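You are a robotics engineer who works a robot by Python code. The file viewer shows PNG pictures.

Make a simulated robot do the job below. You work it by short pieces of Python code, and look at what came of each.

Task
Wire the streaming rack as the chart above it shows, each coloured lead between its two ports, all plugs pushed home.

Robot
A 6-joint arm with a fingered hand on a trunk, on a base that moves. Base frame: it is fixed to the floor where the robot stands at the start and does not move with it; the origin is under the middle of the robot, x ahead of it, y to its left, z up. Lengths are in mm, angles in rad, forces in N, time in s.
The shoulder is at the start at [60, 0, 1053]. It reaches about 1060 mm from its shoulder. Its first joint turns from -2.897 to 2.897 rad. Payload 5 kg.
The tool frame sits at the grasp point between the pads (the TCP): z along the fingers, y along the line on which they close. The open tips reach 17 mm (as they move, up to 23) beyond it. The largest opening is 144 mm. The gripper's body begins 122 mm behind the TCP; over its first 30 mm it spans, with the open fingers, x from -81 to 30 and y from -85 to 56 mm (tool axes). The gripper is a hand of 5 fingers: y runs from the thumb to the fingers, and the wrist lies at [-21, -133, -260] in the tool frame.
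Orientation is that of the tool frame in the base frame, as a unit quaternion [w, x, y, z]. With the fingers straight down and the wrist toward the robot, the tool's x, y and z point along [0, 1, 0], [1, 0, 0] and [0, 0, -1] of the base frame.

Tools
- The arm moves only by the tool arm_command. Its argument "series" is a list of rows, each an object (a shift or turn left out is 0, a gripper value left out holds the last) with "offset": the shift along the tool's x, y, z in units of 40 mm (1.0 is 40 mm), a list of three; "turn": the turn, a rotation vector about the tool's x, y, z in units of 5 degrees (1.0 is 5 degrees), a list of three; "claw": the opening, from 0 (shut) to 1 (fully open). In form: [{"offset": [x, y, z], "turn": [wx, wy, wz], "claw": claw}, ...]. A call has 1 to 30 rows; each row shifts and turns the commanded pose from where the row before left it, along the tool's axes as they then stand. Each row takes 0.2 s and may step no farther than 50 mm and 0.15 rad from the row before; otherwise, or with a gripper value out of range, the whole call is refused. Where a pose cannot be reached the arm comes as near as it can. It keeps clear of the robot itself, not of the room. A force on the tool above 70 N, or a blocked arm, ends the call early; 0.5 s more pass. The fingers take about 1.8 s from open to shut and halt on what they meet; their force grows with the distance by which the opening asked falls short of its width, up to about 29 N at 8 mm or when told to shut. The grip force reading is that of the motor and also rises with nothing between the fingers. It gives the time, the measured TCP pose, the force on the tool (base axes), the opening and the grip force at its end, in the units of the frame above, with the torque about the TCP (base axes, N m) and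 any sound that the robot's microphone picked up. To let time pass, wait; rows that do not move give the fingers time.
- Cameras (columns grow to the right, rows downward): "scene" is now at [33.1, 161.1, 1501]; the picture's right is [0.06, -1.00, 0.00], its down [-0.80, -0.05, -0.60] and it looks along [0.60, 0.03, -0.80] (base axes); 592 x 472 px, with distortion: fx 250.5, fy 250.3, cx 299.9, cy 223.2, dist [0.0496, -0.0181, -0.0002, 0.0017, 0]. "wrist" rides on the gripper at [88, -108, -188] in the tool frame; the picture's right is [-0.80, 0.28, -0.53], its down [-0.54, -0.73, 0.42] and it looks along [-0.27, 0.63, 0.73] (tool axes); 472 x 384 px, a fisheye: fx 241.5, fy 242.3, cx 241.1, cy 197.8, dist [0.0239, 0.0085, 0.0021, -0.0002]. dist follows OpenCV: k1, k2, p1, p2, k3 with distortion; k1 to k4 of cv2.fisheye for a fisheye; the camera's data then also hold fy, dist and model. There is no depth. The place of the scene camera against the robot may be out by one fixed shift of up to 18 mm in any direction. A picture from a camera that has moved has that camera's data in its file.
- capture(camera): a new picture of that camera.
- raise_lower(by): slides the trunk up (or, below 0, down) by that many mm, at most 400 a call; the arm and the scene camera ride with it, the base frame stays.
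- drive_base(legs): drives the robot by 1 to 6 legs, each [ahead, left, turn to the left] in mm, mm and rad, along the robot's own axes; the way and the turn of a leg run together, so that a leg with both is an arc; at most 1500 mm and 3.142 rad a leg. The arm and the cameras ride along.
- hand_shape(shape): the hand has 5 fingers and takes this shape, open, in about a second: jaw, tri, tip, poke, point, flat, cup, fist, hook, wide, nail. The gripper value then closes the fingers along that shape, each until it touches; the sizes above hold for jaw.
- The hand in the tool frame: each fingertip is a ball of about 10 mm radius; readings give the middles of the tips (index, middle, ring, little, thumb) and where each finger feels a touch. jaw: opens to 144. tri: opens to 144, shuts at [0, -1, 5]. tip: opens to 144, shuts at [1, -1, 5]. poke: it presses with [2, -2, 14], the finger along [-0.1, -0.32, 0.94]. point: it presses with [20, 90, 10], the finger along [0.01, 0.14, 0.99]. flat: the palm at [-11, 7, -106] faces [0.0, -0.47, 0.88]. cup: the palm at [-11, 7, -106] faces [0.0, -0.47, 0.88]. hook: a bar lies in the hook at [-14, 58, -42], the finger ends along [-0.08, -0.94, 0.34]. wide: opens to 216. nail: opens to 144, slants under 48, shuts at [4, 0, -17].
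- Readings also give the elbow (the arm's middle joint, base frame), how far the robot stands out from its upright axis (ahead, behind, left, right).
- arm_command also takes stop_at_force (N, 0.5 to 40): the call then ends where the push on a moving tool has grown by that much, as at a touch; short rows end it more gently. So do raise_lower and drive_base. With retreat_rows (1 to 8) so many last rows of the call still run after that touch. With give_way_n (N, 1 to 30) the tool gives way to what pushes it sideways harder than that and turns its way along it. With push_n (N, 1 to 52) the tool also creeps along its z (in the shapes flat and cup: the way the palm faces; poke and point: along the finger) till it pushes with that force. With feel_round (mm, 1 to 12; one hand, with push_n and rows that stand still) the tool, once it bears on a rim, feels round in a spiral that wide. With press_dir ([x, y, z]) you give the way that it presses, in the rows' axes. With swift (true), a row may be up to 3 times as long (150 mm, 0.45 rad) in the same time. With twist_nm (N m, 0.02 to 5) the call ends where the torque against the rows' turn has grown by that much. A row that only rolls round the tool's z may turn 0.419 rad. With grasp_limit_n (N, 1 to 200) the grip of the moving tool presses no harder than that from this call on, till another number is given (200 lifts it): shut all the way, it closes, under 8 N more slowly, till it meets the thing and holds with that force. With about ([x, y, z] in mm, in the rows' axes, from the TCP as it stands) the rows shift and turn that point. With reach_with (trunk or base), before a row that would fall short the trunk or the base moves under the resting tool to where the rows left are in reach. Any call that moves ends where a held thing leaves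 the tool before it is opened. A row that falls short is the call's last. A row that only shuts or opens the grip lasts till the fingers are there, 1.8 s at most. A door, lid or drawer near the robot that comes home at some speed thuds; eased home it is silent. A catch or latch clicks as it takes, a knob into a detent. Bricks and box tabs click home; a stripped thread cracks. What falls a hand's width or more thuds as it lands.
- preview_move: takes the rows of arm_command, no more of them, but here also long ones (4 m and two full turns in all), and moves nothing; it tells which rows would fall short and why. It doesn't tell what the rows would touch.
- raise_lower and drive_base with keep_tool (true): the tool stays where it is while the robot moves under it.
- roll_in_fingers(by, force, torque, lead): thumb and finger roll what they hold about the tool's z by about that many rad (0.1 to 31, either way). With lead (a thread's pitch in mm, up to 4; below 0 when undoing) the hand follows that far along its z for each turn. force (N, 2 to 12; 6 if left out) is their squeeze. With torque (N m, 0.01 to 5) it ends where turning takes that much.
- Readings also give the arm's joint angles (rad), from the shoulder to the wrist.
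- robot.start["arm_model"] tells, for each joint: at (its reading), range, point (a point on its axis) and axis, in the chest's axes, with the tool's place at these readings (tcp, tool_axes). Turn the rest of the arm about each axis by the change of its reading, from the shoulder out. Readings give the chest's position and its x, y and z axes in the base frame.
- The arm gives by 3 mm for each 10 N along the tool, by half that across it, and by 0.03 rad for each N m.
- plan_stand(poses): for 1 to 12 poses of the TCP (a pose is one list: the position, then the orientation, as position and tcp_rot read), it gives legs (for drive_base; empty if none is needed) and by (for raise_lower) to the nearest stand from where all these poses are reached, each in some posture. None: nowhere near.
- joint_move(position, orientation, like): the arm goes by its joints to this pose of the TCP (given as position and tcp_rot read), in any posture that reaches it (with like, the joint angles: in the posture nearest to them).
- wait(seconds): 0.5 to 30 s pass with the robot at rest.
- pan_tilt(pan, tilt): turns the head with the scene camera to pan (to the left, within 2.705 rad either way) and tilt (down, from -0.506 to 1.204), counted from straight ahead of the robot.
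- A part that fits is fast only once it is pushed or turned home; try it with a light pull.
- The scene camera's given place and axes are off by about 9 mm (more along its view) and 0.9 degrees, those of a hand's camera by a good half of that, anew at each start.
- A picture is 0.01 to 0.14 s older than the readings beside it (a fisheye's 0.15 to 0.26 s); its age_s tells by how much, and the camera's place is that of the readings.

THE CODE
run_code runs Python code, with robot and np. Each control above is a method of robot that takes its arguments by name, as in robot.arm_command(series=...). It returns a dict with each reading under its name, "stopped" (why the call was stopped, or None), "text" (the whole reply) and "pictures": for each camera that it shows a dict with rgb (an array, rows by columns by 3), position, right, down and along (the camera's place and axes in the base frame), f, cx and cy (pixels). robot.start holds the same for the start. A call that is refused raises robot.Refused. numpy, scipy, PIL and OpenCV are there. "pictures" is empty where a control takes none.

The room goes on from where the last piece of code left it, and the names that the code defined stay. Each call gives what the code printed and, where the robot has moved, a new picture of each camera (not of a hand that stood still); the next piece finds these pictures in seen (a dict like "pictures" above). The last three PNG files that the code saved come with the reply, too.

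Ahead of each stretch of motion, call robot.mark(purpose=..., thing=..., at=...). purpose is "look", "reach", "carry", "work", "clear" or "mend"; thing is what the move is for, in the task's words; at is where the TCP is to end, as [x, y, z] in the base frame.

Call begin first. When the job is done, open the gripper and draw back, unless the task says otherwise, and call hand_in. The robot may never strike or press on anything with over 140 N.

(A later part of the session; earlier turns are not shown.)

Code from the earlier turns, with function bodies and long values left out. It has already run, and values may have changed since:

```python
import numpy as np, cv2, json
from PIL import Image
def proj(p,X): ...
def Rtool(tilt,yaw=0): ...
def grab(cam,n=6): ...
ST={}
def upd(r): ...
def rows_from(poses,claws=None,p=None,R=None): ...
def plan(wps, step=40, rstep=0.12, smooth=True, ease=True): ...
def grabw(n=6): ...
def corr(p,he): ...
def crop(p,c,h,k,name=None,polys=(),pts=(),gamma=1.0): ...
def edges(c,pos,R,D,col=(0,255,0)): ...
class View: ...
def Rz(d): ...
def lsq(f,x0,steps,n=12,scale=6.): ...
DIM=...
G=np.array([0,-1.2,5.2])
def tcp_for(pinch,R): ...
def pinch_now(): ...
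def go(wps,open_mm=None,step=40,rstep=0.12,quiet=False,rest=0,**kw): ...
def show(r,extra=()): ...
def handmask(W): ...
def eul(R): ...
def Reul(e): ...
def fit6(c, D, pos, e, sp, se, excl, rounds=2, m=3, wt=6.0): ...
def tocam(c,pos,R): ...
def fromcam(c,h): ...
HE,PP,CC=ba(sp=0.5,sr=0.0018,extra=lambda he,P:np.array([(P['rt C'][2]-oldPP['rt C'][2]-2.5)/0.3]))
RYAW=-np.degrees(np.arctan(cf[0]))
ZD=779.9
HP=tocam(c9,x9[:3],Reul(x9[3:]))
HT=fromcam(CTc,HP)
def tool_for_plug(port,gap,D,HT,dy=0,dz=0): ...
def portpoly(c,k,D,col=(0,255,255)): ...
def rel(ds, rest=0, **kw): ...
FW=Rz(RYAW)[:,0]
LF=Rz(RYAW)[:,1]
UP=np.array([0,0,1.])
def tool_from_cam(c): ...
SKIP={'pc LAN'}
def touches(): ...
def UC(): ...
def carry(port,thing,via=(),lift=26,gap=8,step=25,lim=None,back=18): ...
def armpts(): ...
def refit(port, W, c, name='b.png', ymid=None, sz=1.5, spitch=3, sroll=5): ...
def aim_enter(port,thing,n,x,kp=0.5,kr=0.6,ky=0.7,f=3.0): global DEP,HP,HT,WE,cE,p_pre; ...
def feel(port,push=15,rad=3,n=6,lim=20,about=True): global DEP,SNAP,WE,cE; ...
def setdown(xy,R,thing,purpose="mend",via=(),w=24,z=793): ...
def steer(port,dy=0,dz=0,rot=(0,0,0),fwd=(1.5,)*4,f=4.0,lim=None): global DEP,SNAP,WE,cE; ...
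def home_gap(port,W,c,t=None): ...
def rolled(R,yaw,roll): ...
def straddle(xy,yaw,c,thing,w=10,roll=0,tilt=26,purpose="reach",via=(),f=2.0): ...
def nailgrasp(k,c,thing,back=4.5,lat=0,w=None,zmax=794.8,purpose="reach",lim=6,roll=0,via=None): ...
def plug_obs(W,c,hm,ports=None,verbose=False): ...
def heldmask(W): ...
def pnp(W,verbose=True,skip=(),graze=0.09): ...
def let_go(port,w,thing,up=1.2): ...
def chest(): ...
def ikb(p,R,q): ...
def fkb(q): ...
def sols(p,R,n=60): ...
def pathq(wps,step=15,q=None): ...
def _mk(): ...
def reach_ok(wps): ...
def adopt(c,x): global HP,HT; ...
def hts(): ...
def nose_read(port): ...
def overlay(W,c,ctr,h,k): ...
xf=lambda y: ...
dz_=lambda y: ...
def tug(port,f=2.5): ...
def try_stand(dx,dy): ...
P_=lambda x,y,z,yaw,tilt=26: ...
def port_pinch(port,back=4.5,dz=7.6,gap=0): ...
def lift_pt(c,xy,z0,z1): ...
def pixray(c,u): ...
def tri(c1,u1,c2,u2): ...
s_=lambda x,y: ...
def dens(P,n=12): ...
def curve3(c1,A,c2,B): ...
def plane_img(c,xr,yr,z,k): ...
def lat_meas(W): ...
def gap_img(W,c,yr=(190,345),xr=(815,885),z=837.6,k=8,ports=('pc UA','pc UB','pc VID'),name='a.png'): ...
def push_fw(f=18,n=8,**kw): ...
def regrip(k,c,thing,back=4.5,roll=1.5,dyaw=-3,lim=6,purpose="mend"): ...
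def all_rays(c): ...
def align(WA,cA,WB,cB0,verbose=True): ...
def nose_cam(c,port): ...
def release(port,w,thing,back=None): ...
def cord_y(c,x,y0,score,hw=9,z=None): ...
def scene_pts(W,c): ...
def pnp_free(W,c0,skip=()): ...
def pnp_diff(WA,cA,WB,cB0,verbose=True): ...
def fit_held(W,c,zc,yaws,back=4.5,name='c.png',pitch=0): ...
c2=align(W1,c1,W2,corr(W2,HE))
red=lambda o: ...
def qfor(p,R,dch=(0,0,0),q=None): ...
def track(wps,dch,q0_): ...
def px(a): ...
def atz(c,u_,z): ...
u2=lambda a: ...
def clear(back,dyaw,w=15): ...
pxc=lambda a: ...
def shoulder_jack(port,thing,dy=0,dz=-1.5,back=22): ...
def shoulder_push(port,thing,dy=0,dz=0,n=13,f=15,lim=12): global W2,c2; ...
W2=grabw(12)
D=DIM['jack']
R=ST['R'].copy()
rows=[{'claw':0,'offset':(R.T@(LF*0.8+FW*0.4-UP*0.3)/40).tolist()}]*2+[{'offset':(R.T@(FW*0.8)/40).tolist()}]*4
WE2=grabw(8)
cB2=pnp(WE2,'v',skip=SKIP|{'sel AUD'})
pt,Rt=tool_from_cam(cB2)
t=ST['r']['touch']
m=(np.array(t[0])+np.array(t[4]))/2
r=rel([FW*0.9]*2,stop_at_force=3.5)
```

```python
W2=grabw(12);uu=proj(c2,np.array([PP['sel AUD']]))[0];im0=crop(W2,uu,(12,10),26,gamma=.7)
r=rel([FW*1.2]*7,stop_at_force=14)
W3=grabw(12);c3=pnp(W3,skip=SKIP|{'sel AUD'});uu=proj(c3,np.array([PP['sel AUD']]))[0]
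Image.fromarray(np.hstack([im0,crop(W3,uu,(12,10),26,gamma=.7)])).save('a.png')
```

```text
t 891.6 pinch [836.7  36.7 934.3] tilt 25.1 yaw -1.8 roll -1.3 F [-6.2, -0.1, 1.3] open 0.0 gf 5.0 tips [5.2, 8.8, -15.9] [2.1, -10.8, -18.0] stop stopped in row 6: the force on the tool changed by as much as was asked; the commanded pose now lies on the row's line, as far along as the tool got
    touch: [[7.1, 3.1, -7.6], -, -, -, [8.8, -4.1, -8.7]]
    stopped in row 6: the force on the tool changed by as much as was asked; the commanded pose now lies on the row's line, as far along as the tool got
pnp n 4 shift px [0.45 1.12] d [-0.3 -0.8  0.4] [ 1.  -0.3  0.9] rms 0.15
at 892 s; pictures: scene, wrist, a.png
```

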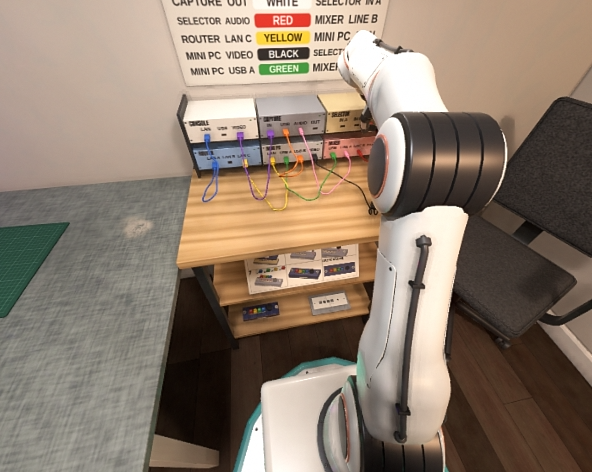

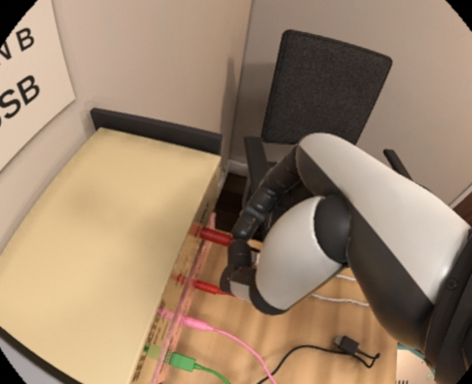

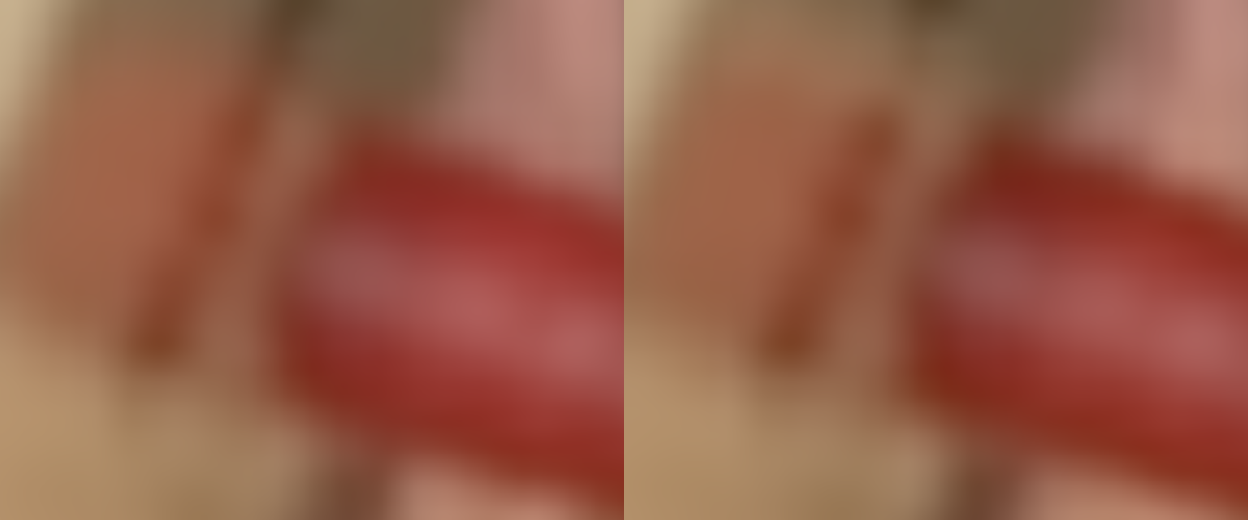

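```python
wps=release('sel AUD',14,"red lead")
wps+=[P_(790,50,978,-4),P_(690,90,975,-12),P_(615,115,935,-20),P_(585,112,880,-22)]
if reach_ok(wps):
    robot.mark(purpose="reach",thing="black lead",at=wps[-1][0].round().tolist())
    go(wps[:3],step=25,grasp_limit_n=10,quiet=True)
    go(wps[3:],open_mm=25,step=30,rest=3)
W=grabw(8);c=pnp(W,skip=SKIP);crop(W,(236,192),(236,192),2.4,'b.png')
S=grab('scene',8);crop(S,(365,195),(65,50),8,'c.png')
```

```text
t 893.0 pinch [835.8  37.6 934.1] tilt 24.8 yaw -1.6 roll -0.9 F [-0.6, 0.3, 0.5] open 15.0 gf 0.1 tips [4.3, 18.1, -16.5] [2.8, -18.4, -18.0] stop None
    mean force: [0.11, -0.06, 0.22]
ik err 0.0 margins [2.68 1.3  0.46 1.62 1.34 0.99] end [-0.02 -0.17  0.    2.1  -1.24  1.46  2.01]
t 897.9 pinch [583.7 112.  878.1] tilt 25.9 yaw -21.9 roll -0.1 F [0.2, 0.3, -0.3] open 21.9 gf 0.0 tips [3.6, 22.8, -15.7] [3.1, -24.3, -18.4] stop None
    mean force: [0.17, 0.08, -0.02]
pnp: too few
at 898 s; pictures: scene, wrist, b.png, c.png
```

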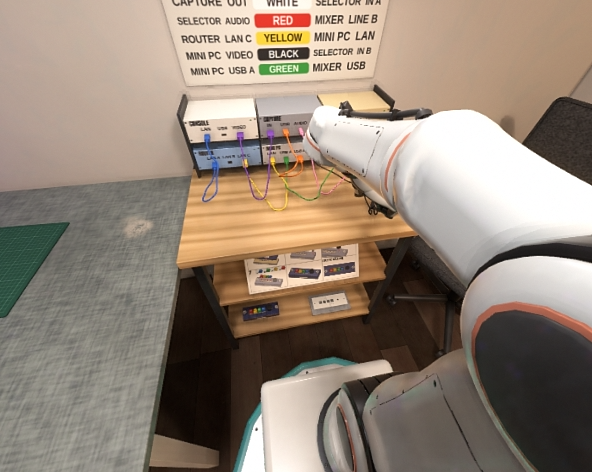

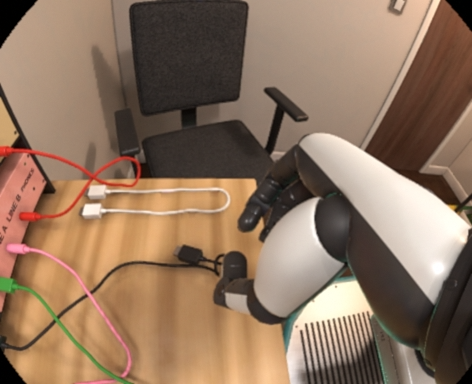

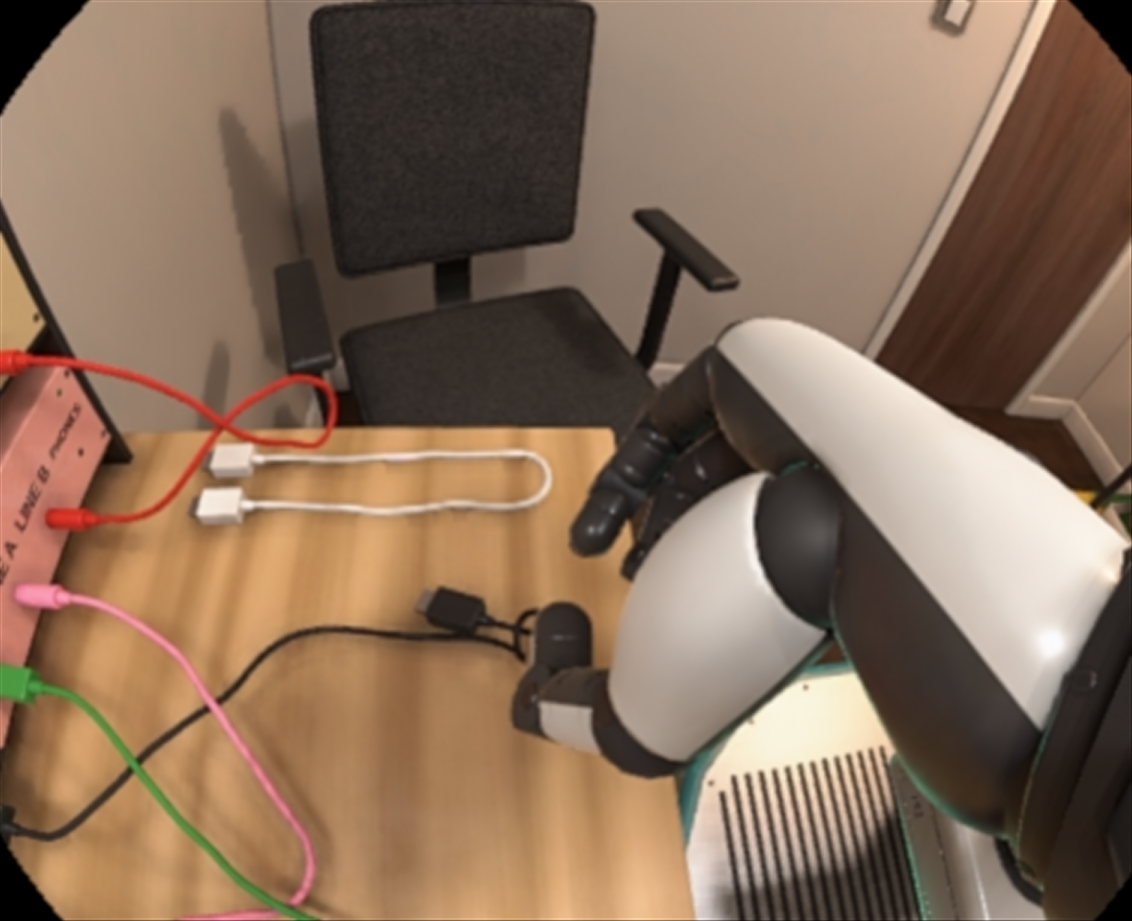

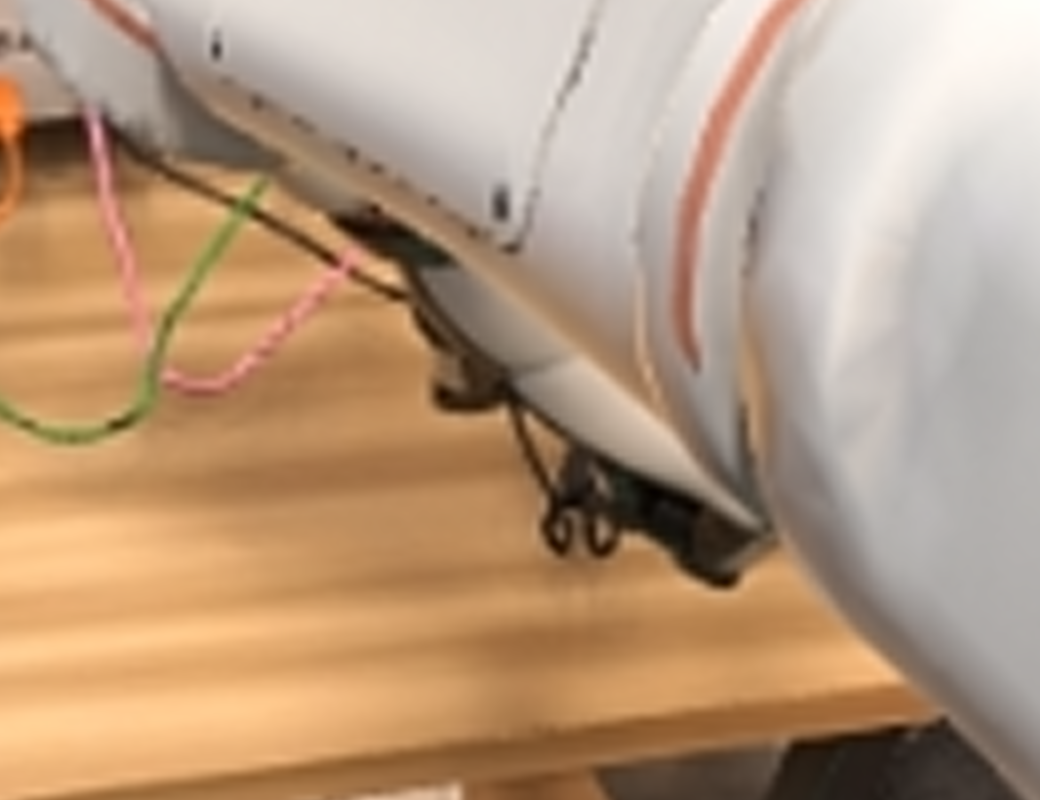

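```python
Dh=DIM['hdmi']
def fit2(views,D,pos,e,sp,se):
    x0=np.r_[pos,e];x=x0.copy();sg=np.r_[sp,se]
    for rd in range(3):
        vs=[View(c_,x[:3],Reul(x[3:]),D,handmask(W_),m=3) for W_,c_ in views]
        f=lambda x:np.r_[np.concatenate([v.res(x[:3],Reul(x[3:]),D) for v in vs]),np.repeat((x-x0)/sg*12/5,25)]
        x,r_,A_=lsq(f,x,[.12,.12,.12,.4,.6,.6],10)
    return x,np.sqrt(np.mean(r_[:-150]**2))
p0,_=tri(c3,(348,344),c,(189.5,254));print(p0,_)
best=None
for yw in (-15,-28):
    for ro in (-15,0,15):
        x,e=fit2([(W3,c3),(W,c)],Dh,p0,[yw,0,ro],[4,4,3],[10,10,15]);print(x.round(1),round(e,1))
        if best is None or e<best[1]: best=(x,e)
x=best[0]
Image.fromarray(np.vstack([np.hstack([crop(W_,proj(c_,x[None,:3])[0]+[8,3],(34,22),9,gamma=.7),crop(W_,proj(c_,x[None,:3])[0]+[8,3],(34,22),9,gamma=.7,polys=edges(c_,x[:3],Reul(x[3:]),Dh))]) for W_,c_ in ((W3,c3),(W,c))])).save('a.png')
```

```text
[638.  83. 789.] 1.0
[638.1  84.7 788.8 -23.1 -12.9   2.4] 6.3
[638.1  84.8 788.8 -23.  -12.8   2.6] 6.3
[638.1  84.8 788.8 -23.1 -12.9   2.6] 6.3
[638.1  84.8 788.7 -23.1 -12.9   2.5] 6.3
[638.1  84.8 788.7 -23.1 -12.9   2.6] 6.3
[638.1  84.8 788.8 -23.1 -12.9   2.6] 6.3
at 898 s; pictures: a.png
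```

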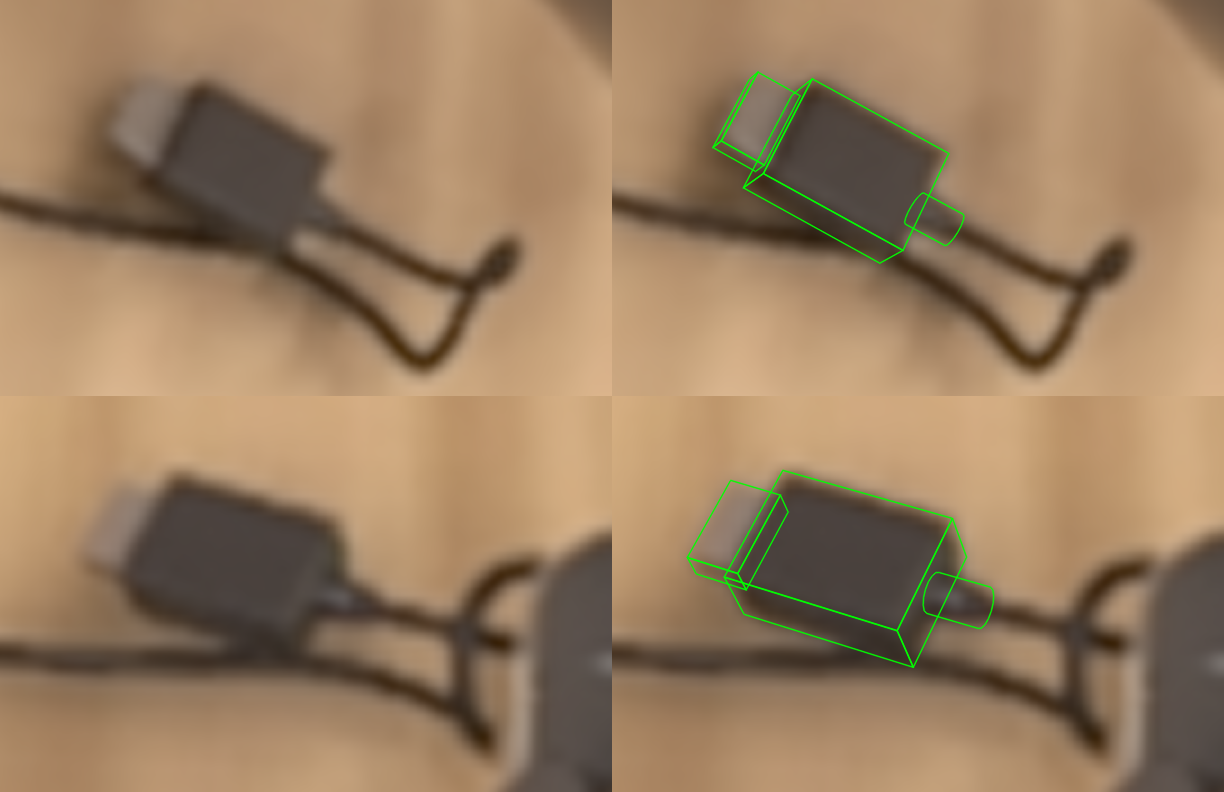

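```python
xk=x.copy();W_a,c_a=W,c
for u_ in ((150,659),(270,662),(350,672)):
    uu=proj(c,xk[None,:3])[0]+[8,3]-[34,22]+(np.array(u_)-[0,396])/9;P=atz(c,uu,ZD+1.5);print(P.round(1),(Reul(xk[3:]).T@(P-xk[:3])).round(1))
def k2pose(xk,back=4.0,up=5.6,dt=0,dyaw=-2):
    Rp=Reul([xk[3],xk[4],0]);g=xk[:3]+Rp@[-back,0,up];R=rolled(Rtool(24+xk[4]+dt,xk[3]+dyaw),xk[3],1.5);return g,R
g,R=k2pose(xk);print(g.round(1))
wps=[(tcp_for(g+Rz(xk[3])@[-14,0,42],R),R)]
if reach_ok(wps+[(tcp_for(g,R),R)]):
    robot.mark(purpose="reach",thing="black lead",at=wps[-1][0].round().tolist())
    go(wps,open_mm=27,step=14,rstep=.07,rest=3)
    WH=grabw(8);cH=pnp(WH,skip=SKIP)
    x,e=fit2([(W3,c3),(WH,cH)],Dh,xk[:3],xk[3:],[4,4,3],[10,10,15]);print(x.round(1),round(e,1))
    x1,e,_=fit6(cH,Dh,xk[:3],xk[3:],[3,3,.1],[3,.3,.3],handmask(WH));print(x1.round(1),round(e,1))
    uu=proj(cH,x[None,:3])[0]+[8,0]
    Image.fromarray(np.hstack([crop(WH,uu,(40,34),8,gamma=.7),crop(WH,uu,(40,34),8,gamma=.7,polys=edges(cH,x1[:3],Reul(x1[3:]),Dh))])).save('a.png')
```

```text
[650.3  96.  781.4] [ 8.3 14.8 -6.3]
[633.2  96.3 781.4] [-7.2  8.3 -9.6]
[621.8  97.8 781.4] [-18.    5.1 -11.9]
[635.7  85.8 795.1]
ik err 0.0 margins [2.77 1.37 0.52 1.66 1.32 1.06] end [ 0.09  0.19  0.    1.85 -1.11  1.49  1.83]
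t 899.7 pinch [622.8  91.2 837.6] tilt 11.3 yaw -25.0 roll -1.8 F [0.4, 0.2, 0.2] open 25.4 gf 0.1 tips [2.7, 23.3, -17.1] [2.7, -25.0, -18.6] stop None
    mean force: [0.2, 0.0, -0.11]
pnp: too few
[638.7  84.7 790.  -22.4 -11.5   0.8] 4.8
[638.3  84.3 788.7 -22.7 -12.7   2.5] 3.0
at 900 s; pictures: scene, wrist, a.png
```

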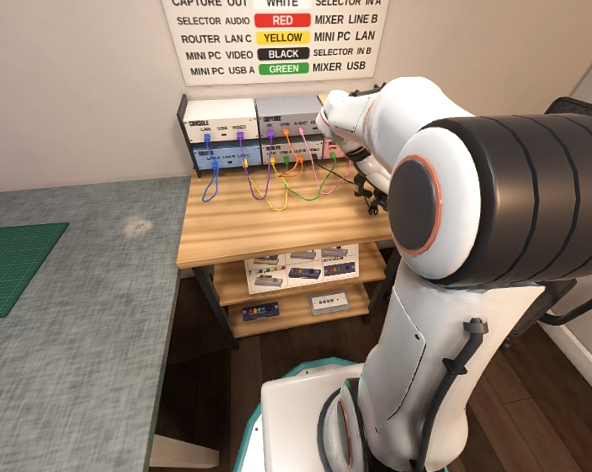

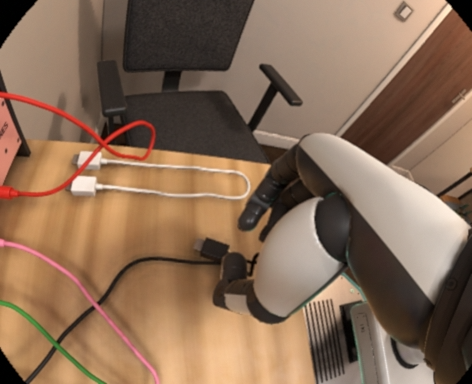

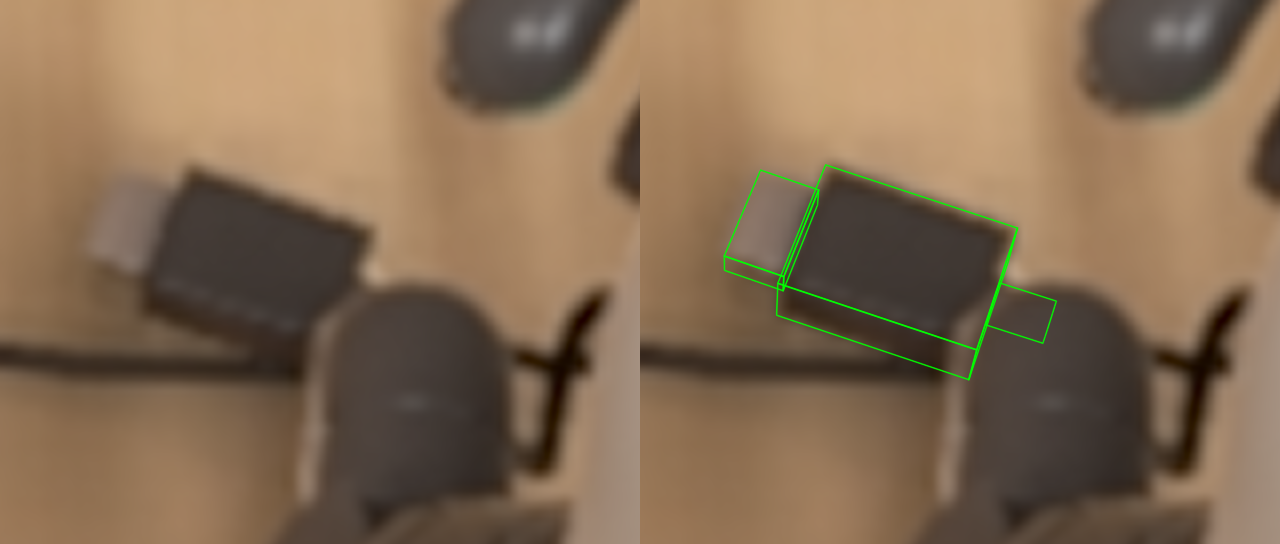

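```python
xk=np.array([638.4,84.4,788.4,-22.7,-12.4,2.0])
xk[:2]+=0 
# keep the plug on the camera ray at the corrected height
o_=np.array(cH['position']);d_=x1[:3]-o_;xk[:3]=o_+d_*(788.4-o_[2])/d_[2]
g,R=k2pose(xk,back=3.8,up=6.4);print(g.round(1))
ST['p'],ST['R']=tool_from_cam(cH)
robot.mark(purpose="reach",thing="black lead",at=tcp_for(g,R).round().tolist())
poses=plan([(tcp_for(g+[0,0,16],R),R)],12,.1)+[(tcp_for(g+[0,0,z_],R),R) for z_ in (11,7,4,1.8,0,0)]
r=upd(robot.arm_command(series=rows_from(poses),stop_at_force=2.8));show(r);touches()
W=grabw(6);c=pnp(W,skip=SKIP);x1,e,_=fit6(c,Dh,xk[:3],xk[3:],[3,3,.1],[3,.3,.3],handmask(W));pt,Rt=tool_from_cam(c)
print(x1.round(1),round(e,1),'pinch in plug',(Reul(x1[3:]).T@(pt+Rt@G-x1[:3])).round(1))
Image.fromarray(np.hstack([crop(W,UC(),(34,30),9,gamma=.7),crop(W,UC(),(34,30),9,gamma=.7,polys=edges(c,x1[:3],Reul(x1[3:]),Dh))])).save('a.png')
```

```text
[636.1  85.1 795.5]
t 902.2 pinch [634.3  86.1 796.6] tilt 11.4 yaw -25.1 roll -1.2 F [0.7, 0.5, -0.9] open 25.4 gf 0.1 tips [2.7, 23.3, -17.1] [2.7, -25.0, -18.6] stop None
pnp: too few
[638.2  83.9 788.4 -23.  -12.3   2. ] 3.2 pinch in plug [-4.4  0.1  7.7]
at 902 s; pictures: scene, wrist, a.png
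```

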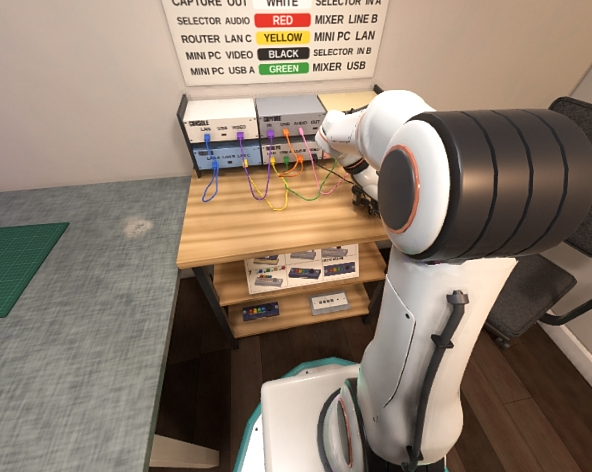

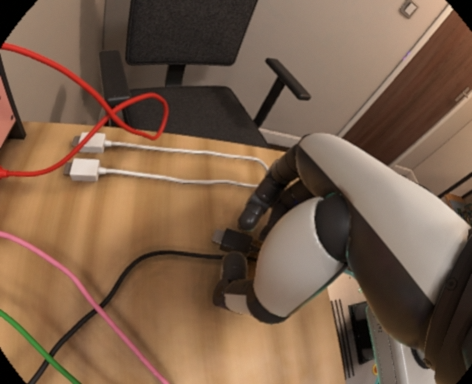

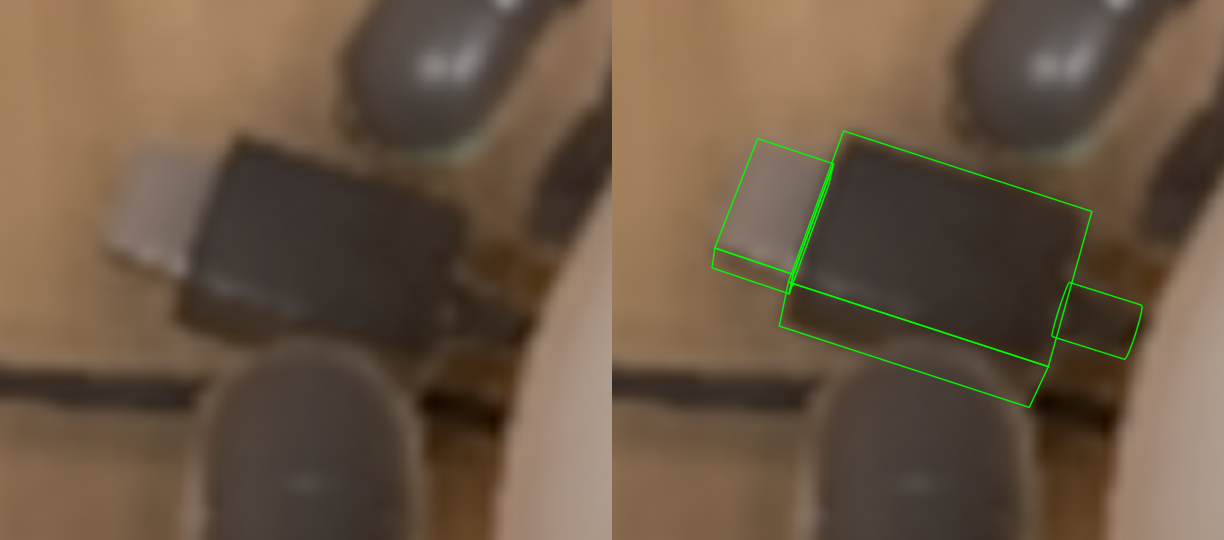

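```python
R=ST['R'].copy();xk=x1.copy()
rows=[{'offset':(R.T@np.array([0.3,0,-1.5])/40).tolist()},{'claw':0},{},{},{}]
r=upd(robot.arm_command(series=rows,grasp_limit_n=8));show(r);print(hts())
HELD='k2';D=Dh
WG=grabw(10);cG=pnp(WG,skip=SKIP)
xG,e,_=fit6(cG,Dh,xk[:3],xk[3:],[3,3,.1],[4,.3,.3],handmask(WG));x2,e2,_=fit6(cG,Dh,xk[:3],xk[3:],[3,3,.8],[4,8,6],handmask(WG))
x0,e0_,_=fit6(c,Dh,xk[:3],xk[3:],[3,3,.8],[4,8,6],handmask(W))
print(xG.round(1),round(e,1),'free',x2.round(1),round(e2,1),'free before',x0.round(1))
Image.fromarray(np.hstack([crop(WG,UC(),(34,30),9,gamma=.6),crop(WG,UC(),(34,30),9,gamma=.6,polys=edges(cG,xG[:3],Reul(xG[3:]),Dh))])).save('a.png')
```

```text
t 904.3 pinch [633.8  85.  792.8] tilt 11.4 yaw -25.1 roll -1.2 F [0.3, -0.3, 0.1] open 13.8 gf 8.0 tips [4.4, 15.6, -15.9] [3.2, -19.8, -18.2] stop None
    mean force: [-0.11, -0.24, 0.22]
    touch: [[4.2, 9.0, -15.7], -, -, -, [3.6, -11.3, -17.4]]
[np.float64(16.0), np.float64(17.2)]
pnp: too few
[637.4  84.5 788.4 -22.5 -12.2   1.9] 3.1 free [637.5  84.3 788.1 -21.5  -8.8  -0.4] 3.0 free before [638.1  83.6 787.7 -22.1  -9.6   0.5]
at 904 s; pictures: scene, wrist, a.png
```

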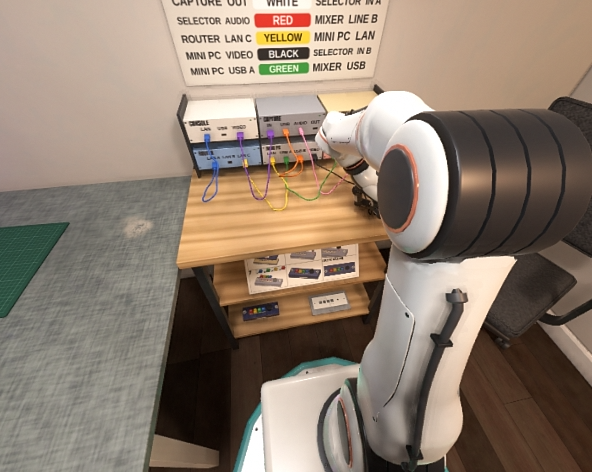

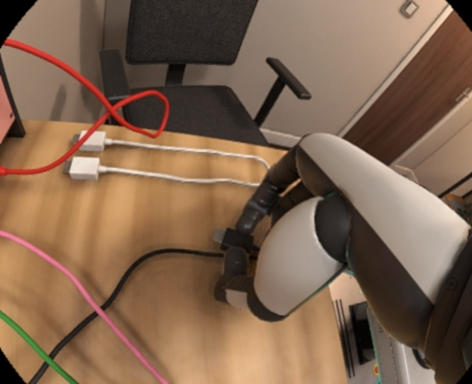

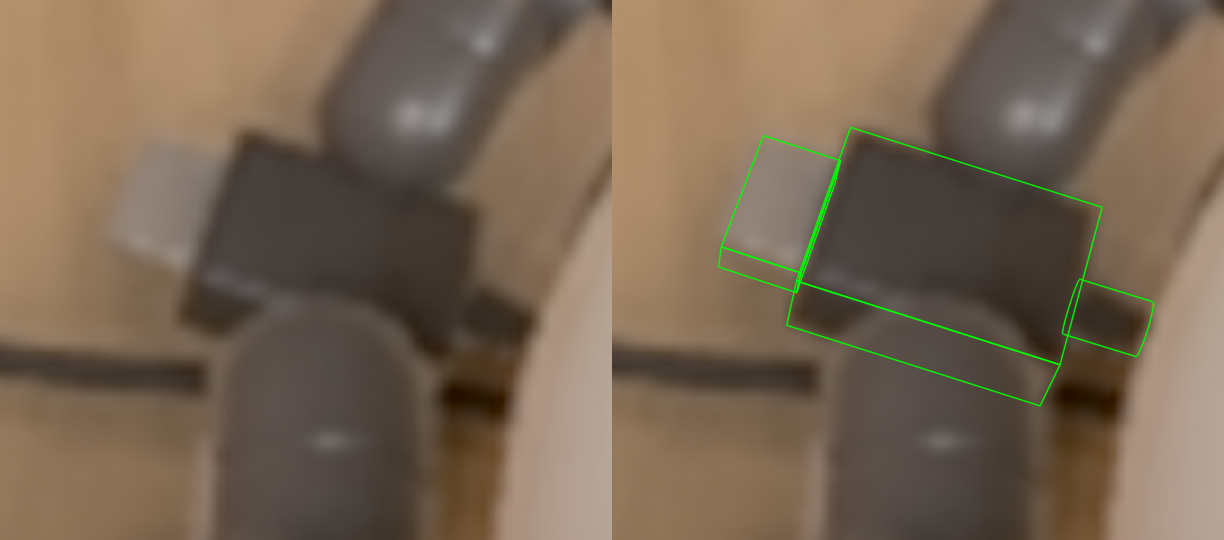

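```python
cGa=align(W,c,WG,cG);cWa=align(WH,cH,W,c)
for n_,c_ in (('H',cH),('W',c),('Wa',cWa),('G',cG),('Ga',cGa)):
    pt,Rt=tool_from_cam(c_);print(n_,(pt+Rt@G).round(1))
for W_,c_ in ((W,c),(WG,cG)):
    x_,e,_=fit6(c_,Dh,xk[:3],[xk[3],-11.5,1.2],[6,6,8],[4,.3,.3],handmask(W_));pt,Rt=tool_from_cam(c_);print(x_.round(1),round(e,2),(Reul(x_[3:]).T@(pt+Rt@G-x_[:3])).round(1))
```

```text
align n [0, 1000, 600] d [ 2.74 -1.28 -2.38] [-1.4  1.3 -1.8] med res 0.23
align n [0, 1000, 600] d [ 1.3   1.   -0.64] [-3.3  3.2 -1.9] med res 0.39
H [626.   90.8 837.8]
W [635.7  84.8 796.9]
Wa [636.2  85.3 796.8]
G [634.8  84.6 794.2]
Ga [637.1  83.2 792. ]
[637.3  82.8 785.6 -22.7 -11.4   1.2] 3.18 [-4.5  1.4 10.6]
[636.8  83.7 786.6 -22.3 -11.4   1.1] 3.07 [-3.7  0.2  7. ]
at 904 s; pictures: none, as the robot has not moved
```

```python
xG,e,_=fit6(cG,Dh,np.r_[xG[:2],788.2],[xG[3],-11.5,1.2],[3,3,.05],[4,.1,.1],handmask(WG));adopt(cG,xG);print(HT[0].round(1))
xGf,_,_=fit6(cG,Dh,xG[:3],xG[3:],[3,3,.05],[4,12,10],handmask(WG));HPf0=tocam(cG,xGf[:3],Reul(xGf[3:]));print('free ref',(xGf-xG).round(1))
R=ST['R'].copy()
robot.mark(purpose="carry",thing="black lead",at=tool_for_plug('sel B',20,Dh,HT)[0].round().tolist())
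wps=[(tcp_for([635,85,812],R),R),P_(645,86,845,-18,tilt=15)]
if reach_ok(wps):
    go(wps,step=10,rstep=.08,rest=1);print(hts())
W=grabw(5);c=pnp(W,skip=SKIP);crop(W,(236,250),(90,80),5.5,'a.png',gamma=.6)
S=grab('scene',8);crop(S,(365,195),(45,35),11,'c.png')
```

```text
[  4.2  -1.  -10.9]
free ref [ 0.2 -0.1 -0.   0.9  2.8 -1.5]
ik err 0.0 margins [2.77 1.56 0.7  1.71 1.35 1.19] end [ 0.08  0.09  0.    1.86 -1.16  1.44  1.76]
t 906.0 pinch [645.3  86.7 846. ] tilt 15.5 yaw -17.8 roll -0.1 F [-0.5, -0.1, -0.1] open 13.9 gf 7.7 tips [4.4, 15.6, -15.9] [3.2, -19.8, -18.2] stop None
    touch: [[3.9, 9.8, -15.9], -, -, -, [3.5, -11.5, -17.5]]
[np.float64(16.0), np.float64(17.3)]
pnp: too few
at 906 s; pictures: scene, wrist, a.png, c.png
```

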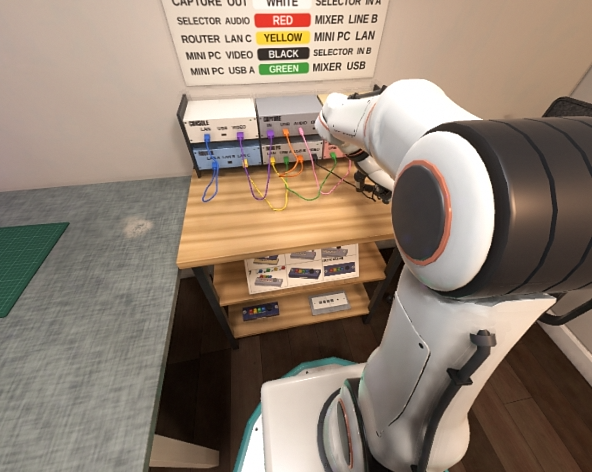

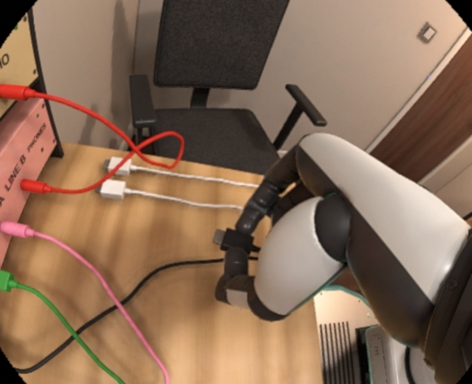

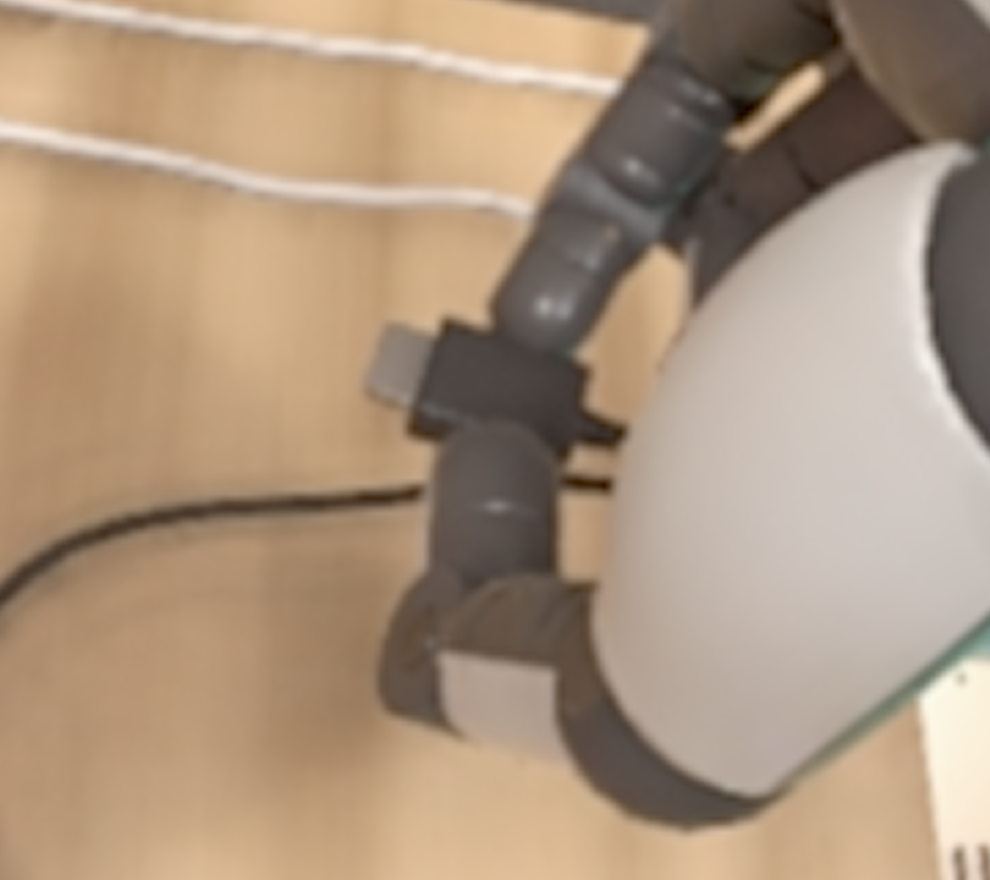

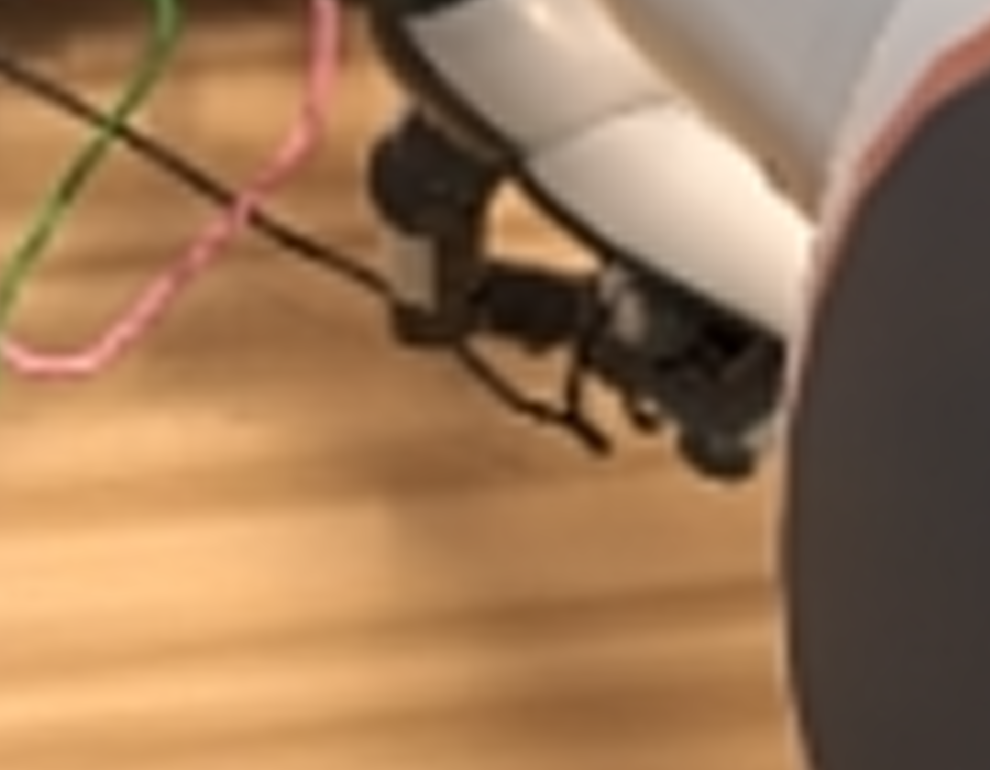

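```python
carry('sel B',"black lead",via=[P_(658,88,900,-10,tilt=20),P_(705,89,936,-4,tilt=23)],lift=0,gap=22,back=40,step=18);print(hts(),nose_read('sel B').round(1))
WC=grabw(10);cC=pnp(WC,'v',skip=SKIP);uu=proj(cC,np.array([PP['sel B']]))[0]
pp,Rp=fromcam(cC,HP);xC,e,_=fit6(cC,D,pp,eul(Rp),[2,2,.2],[4,.5,.5],handmask(WC));print((xC-np.r_[pp,eul(Rp)]).round(1),round(e,1))
pf,Rf=fromcam(cC,HPf0);xf,e,_=fit6(cC,D,pf,eul(Rf),[3,3,.05],[4,12,10],handmask(WC));print('free diff',(xf-np.r_[pf,eul(Rf)]).round(1),round(e,1))
Image.fromarray(np.hstack([crop(WC,(uu+UC())/2+[6,0],(46,30),7,gamma=.7),crop(WC,(uu+UC())/2+[6,0],(46,30),7,gamma=.7,polys=edges(cC,pp,Rp,D)+portpoly(cC,'sel B',D))])).save('a.png')
S=grab('scene',8);crop(S,(345,170),(55,45),9,'c.png')
```

```text
ik err 0.0 margins [2.76 1.47 0.7  1.71 1.46 1.27] end [ 0.1   0.37  0.    1.31 -1.05  1.31  1.47]
t 910.1 pinch [829.2  83.6 933.7] tilt 22.6 yaw -1.4 roll -0.6 F [-0.7, 0.9, 0.0] open 13.9 gf 8.3 tips [4.4, 15.6, -15.9] [3.2, -19.8, -18.2] stop None
    mean force: [-0.21, -0.23, -0.26]
    touch: [[3.5, 9.4, -16.1], -, -, -, [2.8, -10.6, -17.2]]
pnp n 7 shift px [ 2.18 -0.09] d [-1.8 -0.1 -0.5] [-0.4 -1.8  0.4] rms 0.15
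nose rigid [-19.8  -0.7  -0.1] [-0.1 -0.1 -0.1]  refit [-19.7  -0.1   0.5] [ 0.9  1.4 -0.1] rms 5.2
[np.float64(16.0), np.float64(16.7)] [-20.2  -1.1  -0.2]
   mx A [ 2.   -0.27] rms 3.4
   mx USB [1.85 0.05] rms 5.3
   mx B [ 1.91 -0.09] rms 3.6
   sel AUD [2.17 0.12] rms 7.1
[('s sel BL', [2.9, -0.5], np.float64(0.17)), ('s pc R0', [2.5, -0.0], np.float64(0.15)), ('s cap R1', [2.8, 0.0], np.float64(0.18)), ('s mx L0', [2.5, -0.5], np.float64(0.15)), ('mx A', [2.0, -0.3], None), ('mx USB', [1.9, 0.1], None), ('mx B', [1.9, -0.1], None), ('sel AUD', [2.2, 0.1], None)]
pnp n 8 shift px [ 2.33 -0.06] d [-1.9 -0.  -0.7] [-0.1 -1.5  0.4] rms 0.17
[ 0.1  0.2 -0.   1.   1.5 -0. ] 5.2
free diff [ 0.1  0.2 -0.   1.1  1.5  3.6] 5.0
at 910 s; pictures: scene, wrist, b.png, a.png, c.png
```

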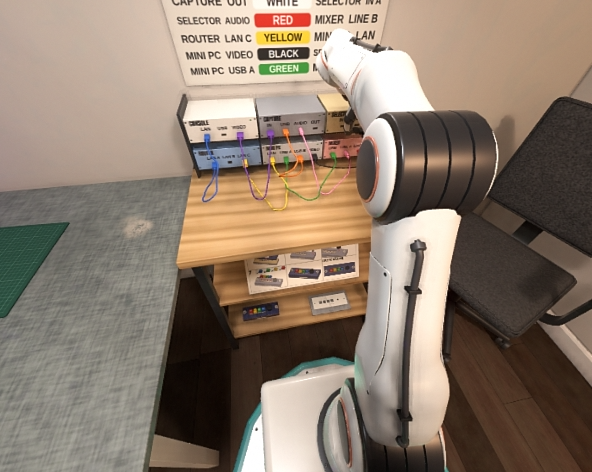

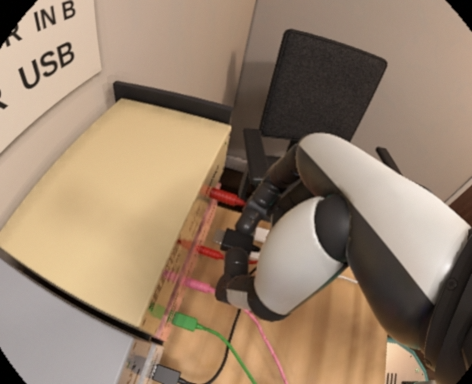

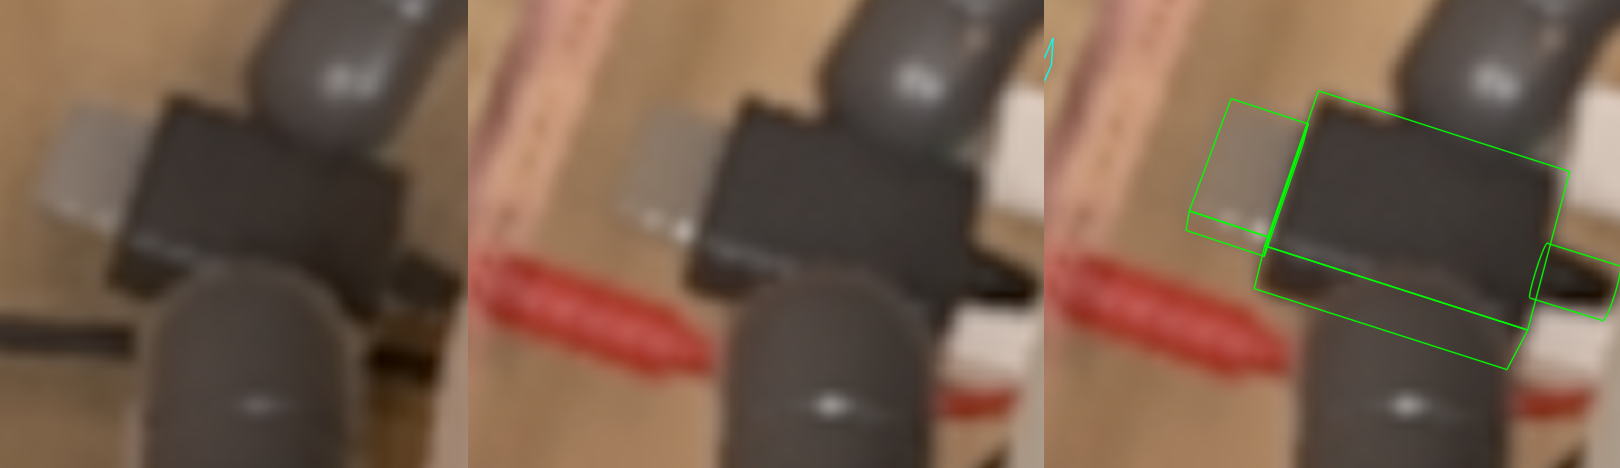

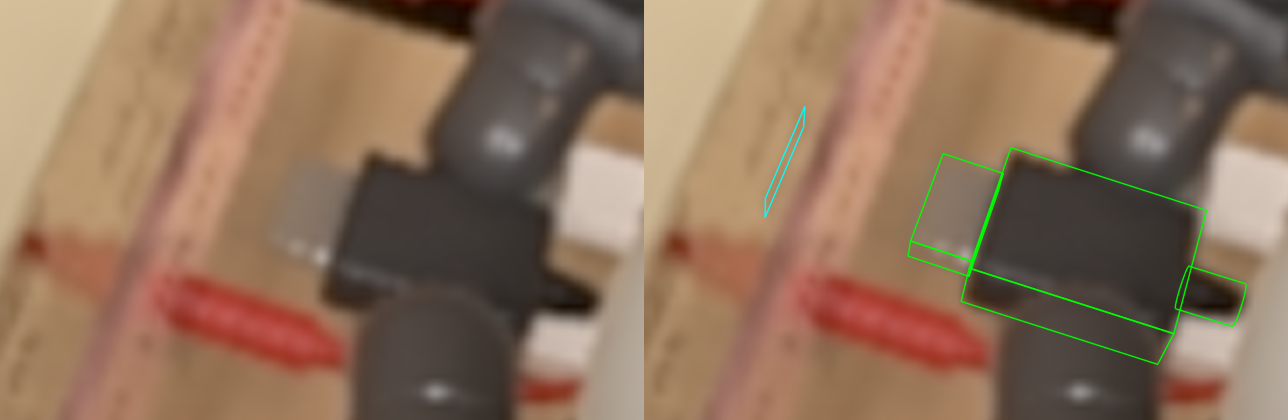

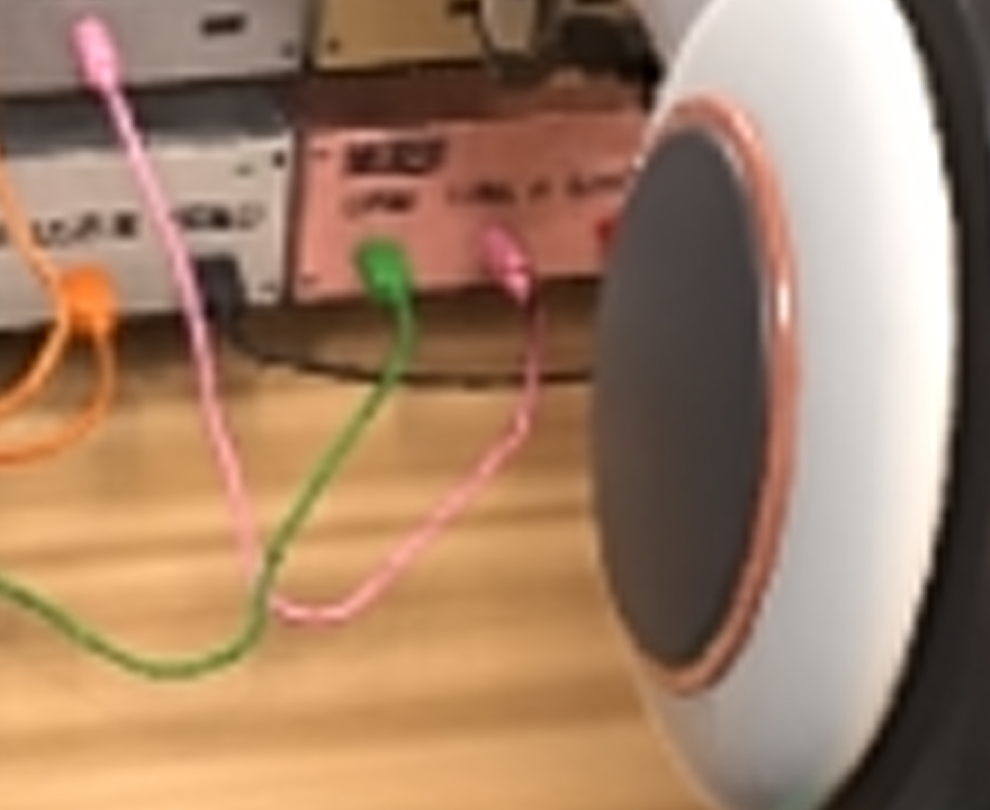

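```python
xm=np.r_[pp,eul(Rp)]+np.array([0.1,0.2,0,0.7,0.7,1.5]);adopt(cC,xm);print(nose_cam(cC,'sel B').round(1))
robot.mark(purpose="work",thing="black lead into selector IN B",at=(ST['p']+FW*16).round().tolist())
steer('sel B',dy=0.3,dz=-0.1,rot=(-0.5,-2.6,-3.4),fwd=(3.5,4,4,4,.01,.01,.01),f=3)
print('read',nose_read('sel B').round(1),hts())
WE=grabw(10);cE=pnp(WE,'v',skip=SKIP|{'sel B'});cB=align(WC,cC,WE,corr(WE,HE))
print('pnp',nose_cam(cE,'sel B').round(1),'align',nose_cam(cB,'sel B').round(1))
pp,Rp=fromcam(cB,HP);xE,e,_=fit6(cB,D,pp,eul(Rp),[2,2,.2],[4,.5,.5],handmask(WE));print((xE-np.r_[pp,eul(Rp)]).round(1),eul(Rp).round(1),round(e,1))
Image.fromarray(np.hstack([crop(WE,UC()-[10,10],(36,44),9,gamma=.7),crop(WE,UC()-[10,10],(36,44),9,gamma=.7,polys=edges(cB,pp,Rp,D)+portpoly(cB,'sel B',D)+edges(cB,PP['sel AUD']-FW*14,Rz(RYAW),{**DIM['jack'],'l':.01}))])).save('a.png')
```

```text
[-19.7  -0.2   0.3]
t 911.7 pinch [842.9  85.6 936.4] tilt 20.3 yaw -1.4 roll 2.9 F [-0.1, -0.6, 0.7] open 13.9 gf 8.4 tips [4.4, 15.6, -15.9] [3.2, -19.8, -18.2] stop None
    mean force: [0.01, 0.1, 0.11]
    torque: [0.02, 0.0, -0.04]
    touch: [[4.0, 8.7, -16.6], -, -, -, [2.9, -10.8, -16.4]]
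nose [-5.5  1.2  0.5] snap False
read [-6.6  0.7  1.7] [np.float64(16.7), np.float64(16.0)]
   mx A [0.83 0.48] rms 4.7
   mx USB [0.91 1.35] rms 5.2
   mx B [1.48 1.28] rms 3.6
   sel AUD [-2.06 -0.04] rms 9.1
[('mx A', [0.8, 0.5], None), ('mx USB', [0.9, 1.3], None), ('mx B', [1.5, 1.3], None), ('sel AUD', [-2.1, -0.0], None)]
pnp n 3 shift px [0.87 0.88] d [-0.7 -0.7  0.2] [ 2.  -1.7  0.3] rms 0.37
align n [1200, 1000, 600] d [ -9.66  -0.78 -14.24] [-16.4   2.9   9.4] med res 0.9
pnp [-5.5  1.2  0.5] align [-16.   -1.8 -12. ]
[ 0.  -0.1  0.1  0.3  0.8  0. ] [ 2.1 -2.3 -2.7] 5.1
at 912 s; pictures: scene, wrist, b.png, a.png
```

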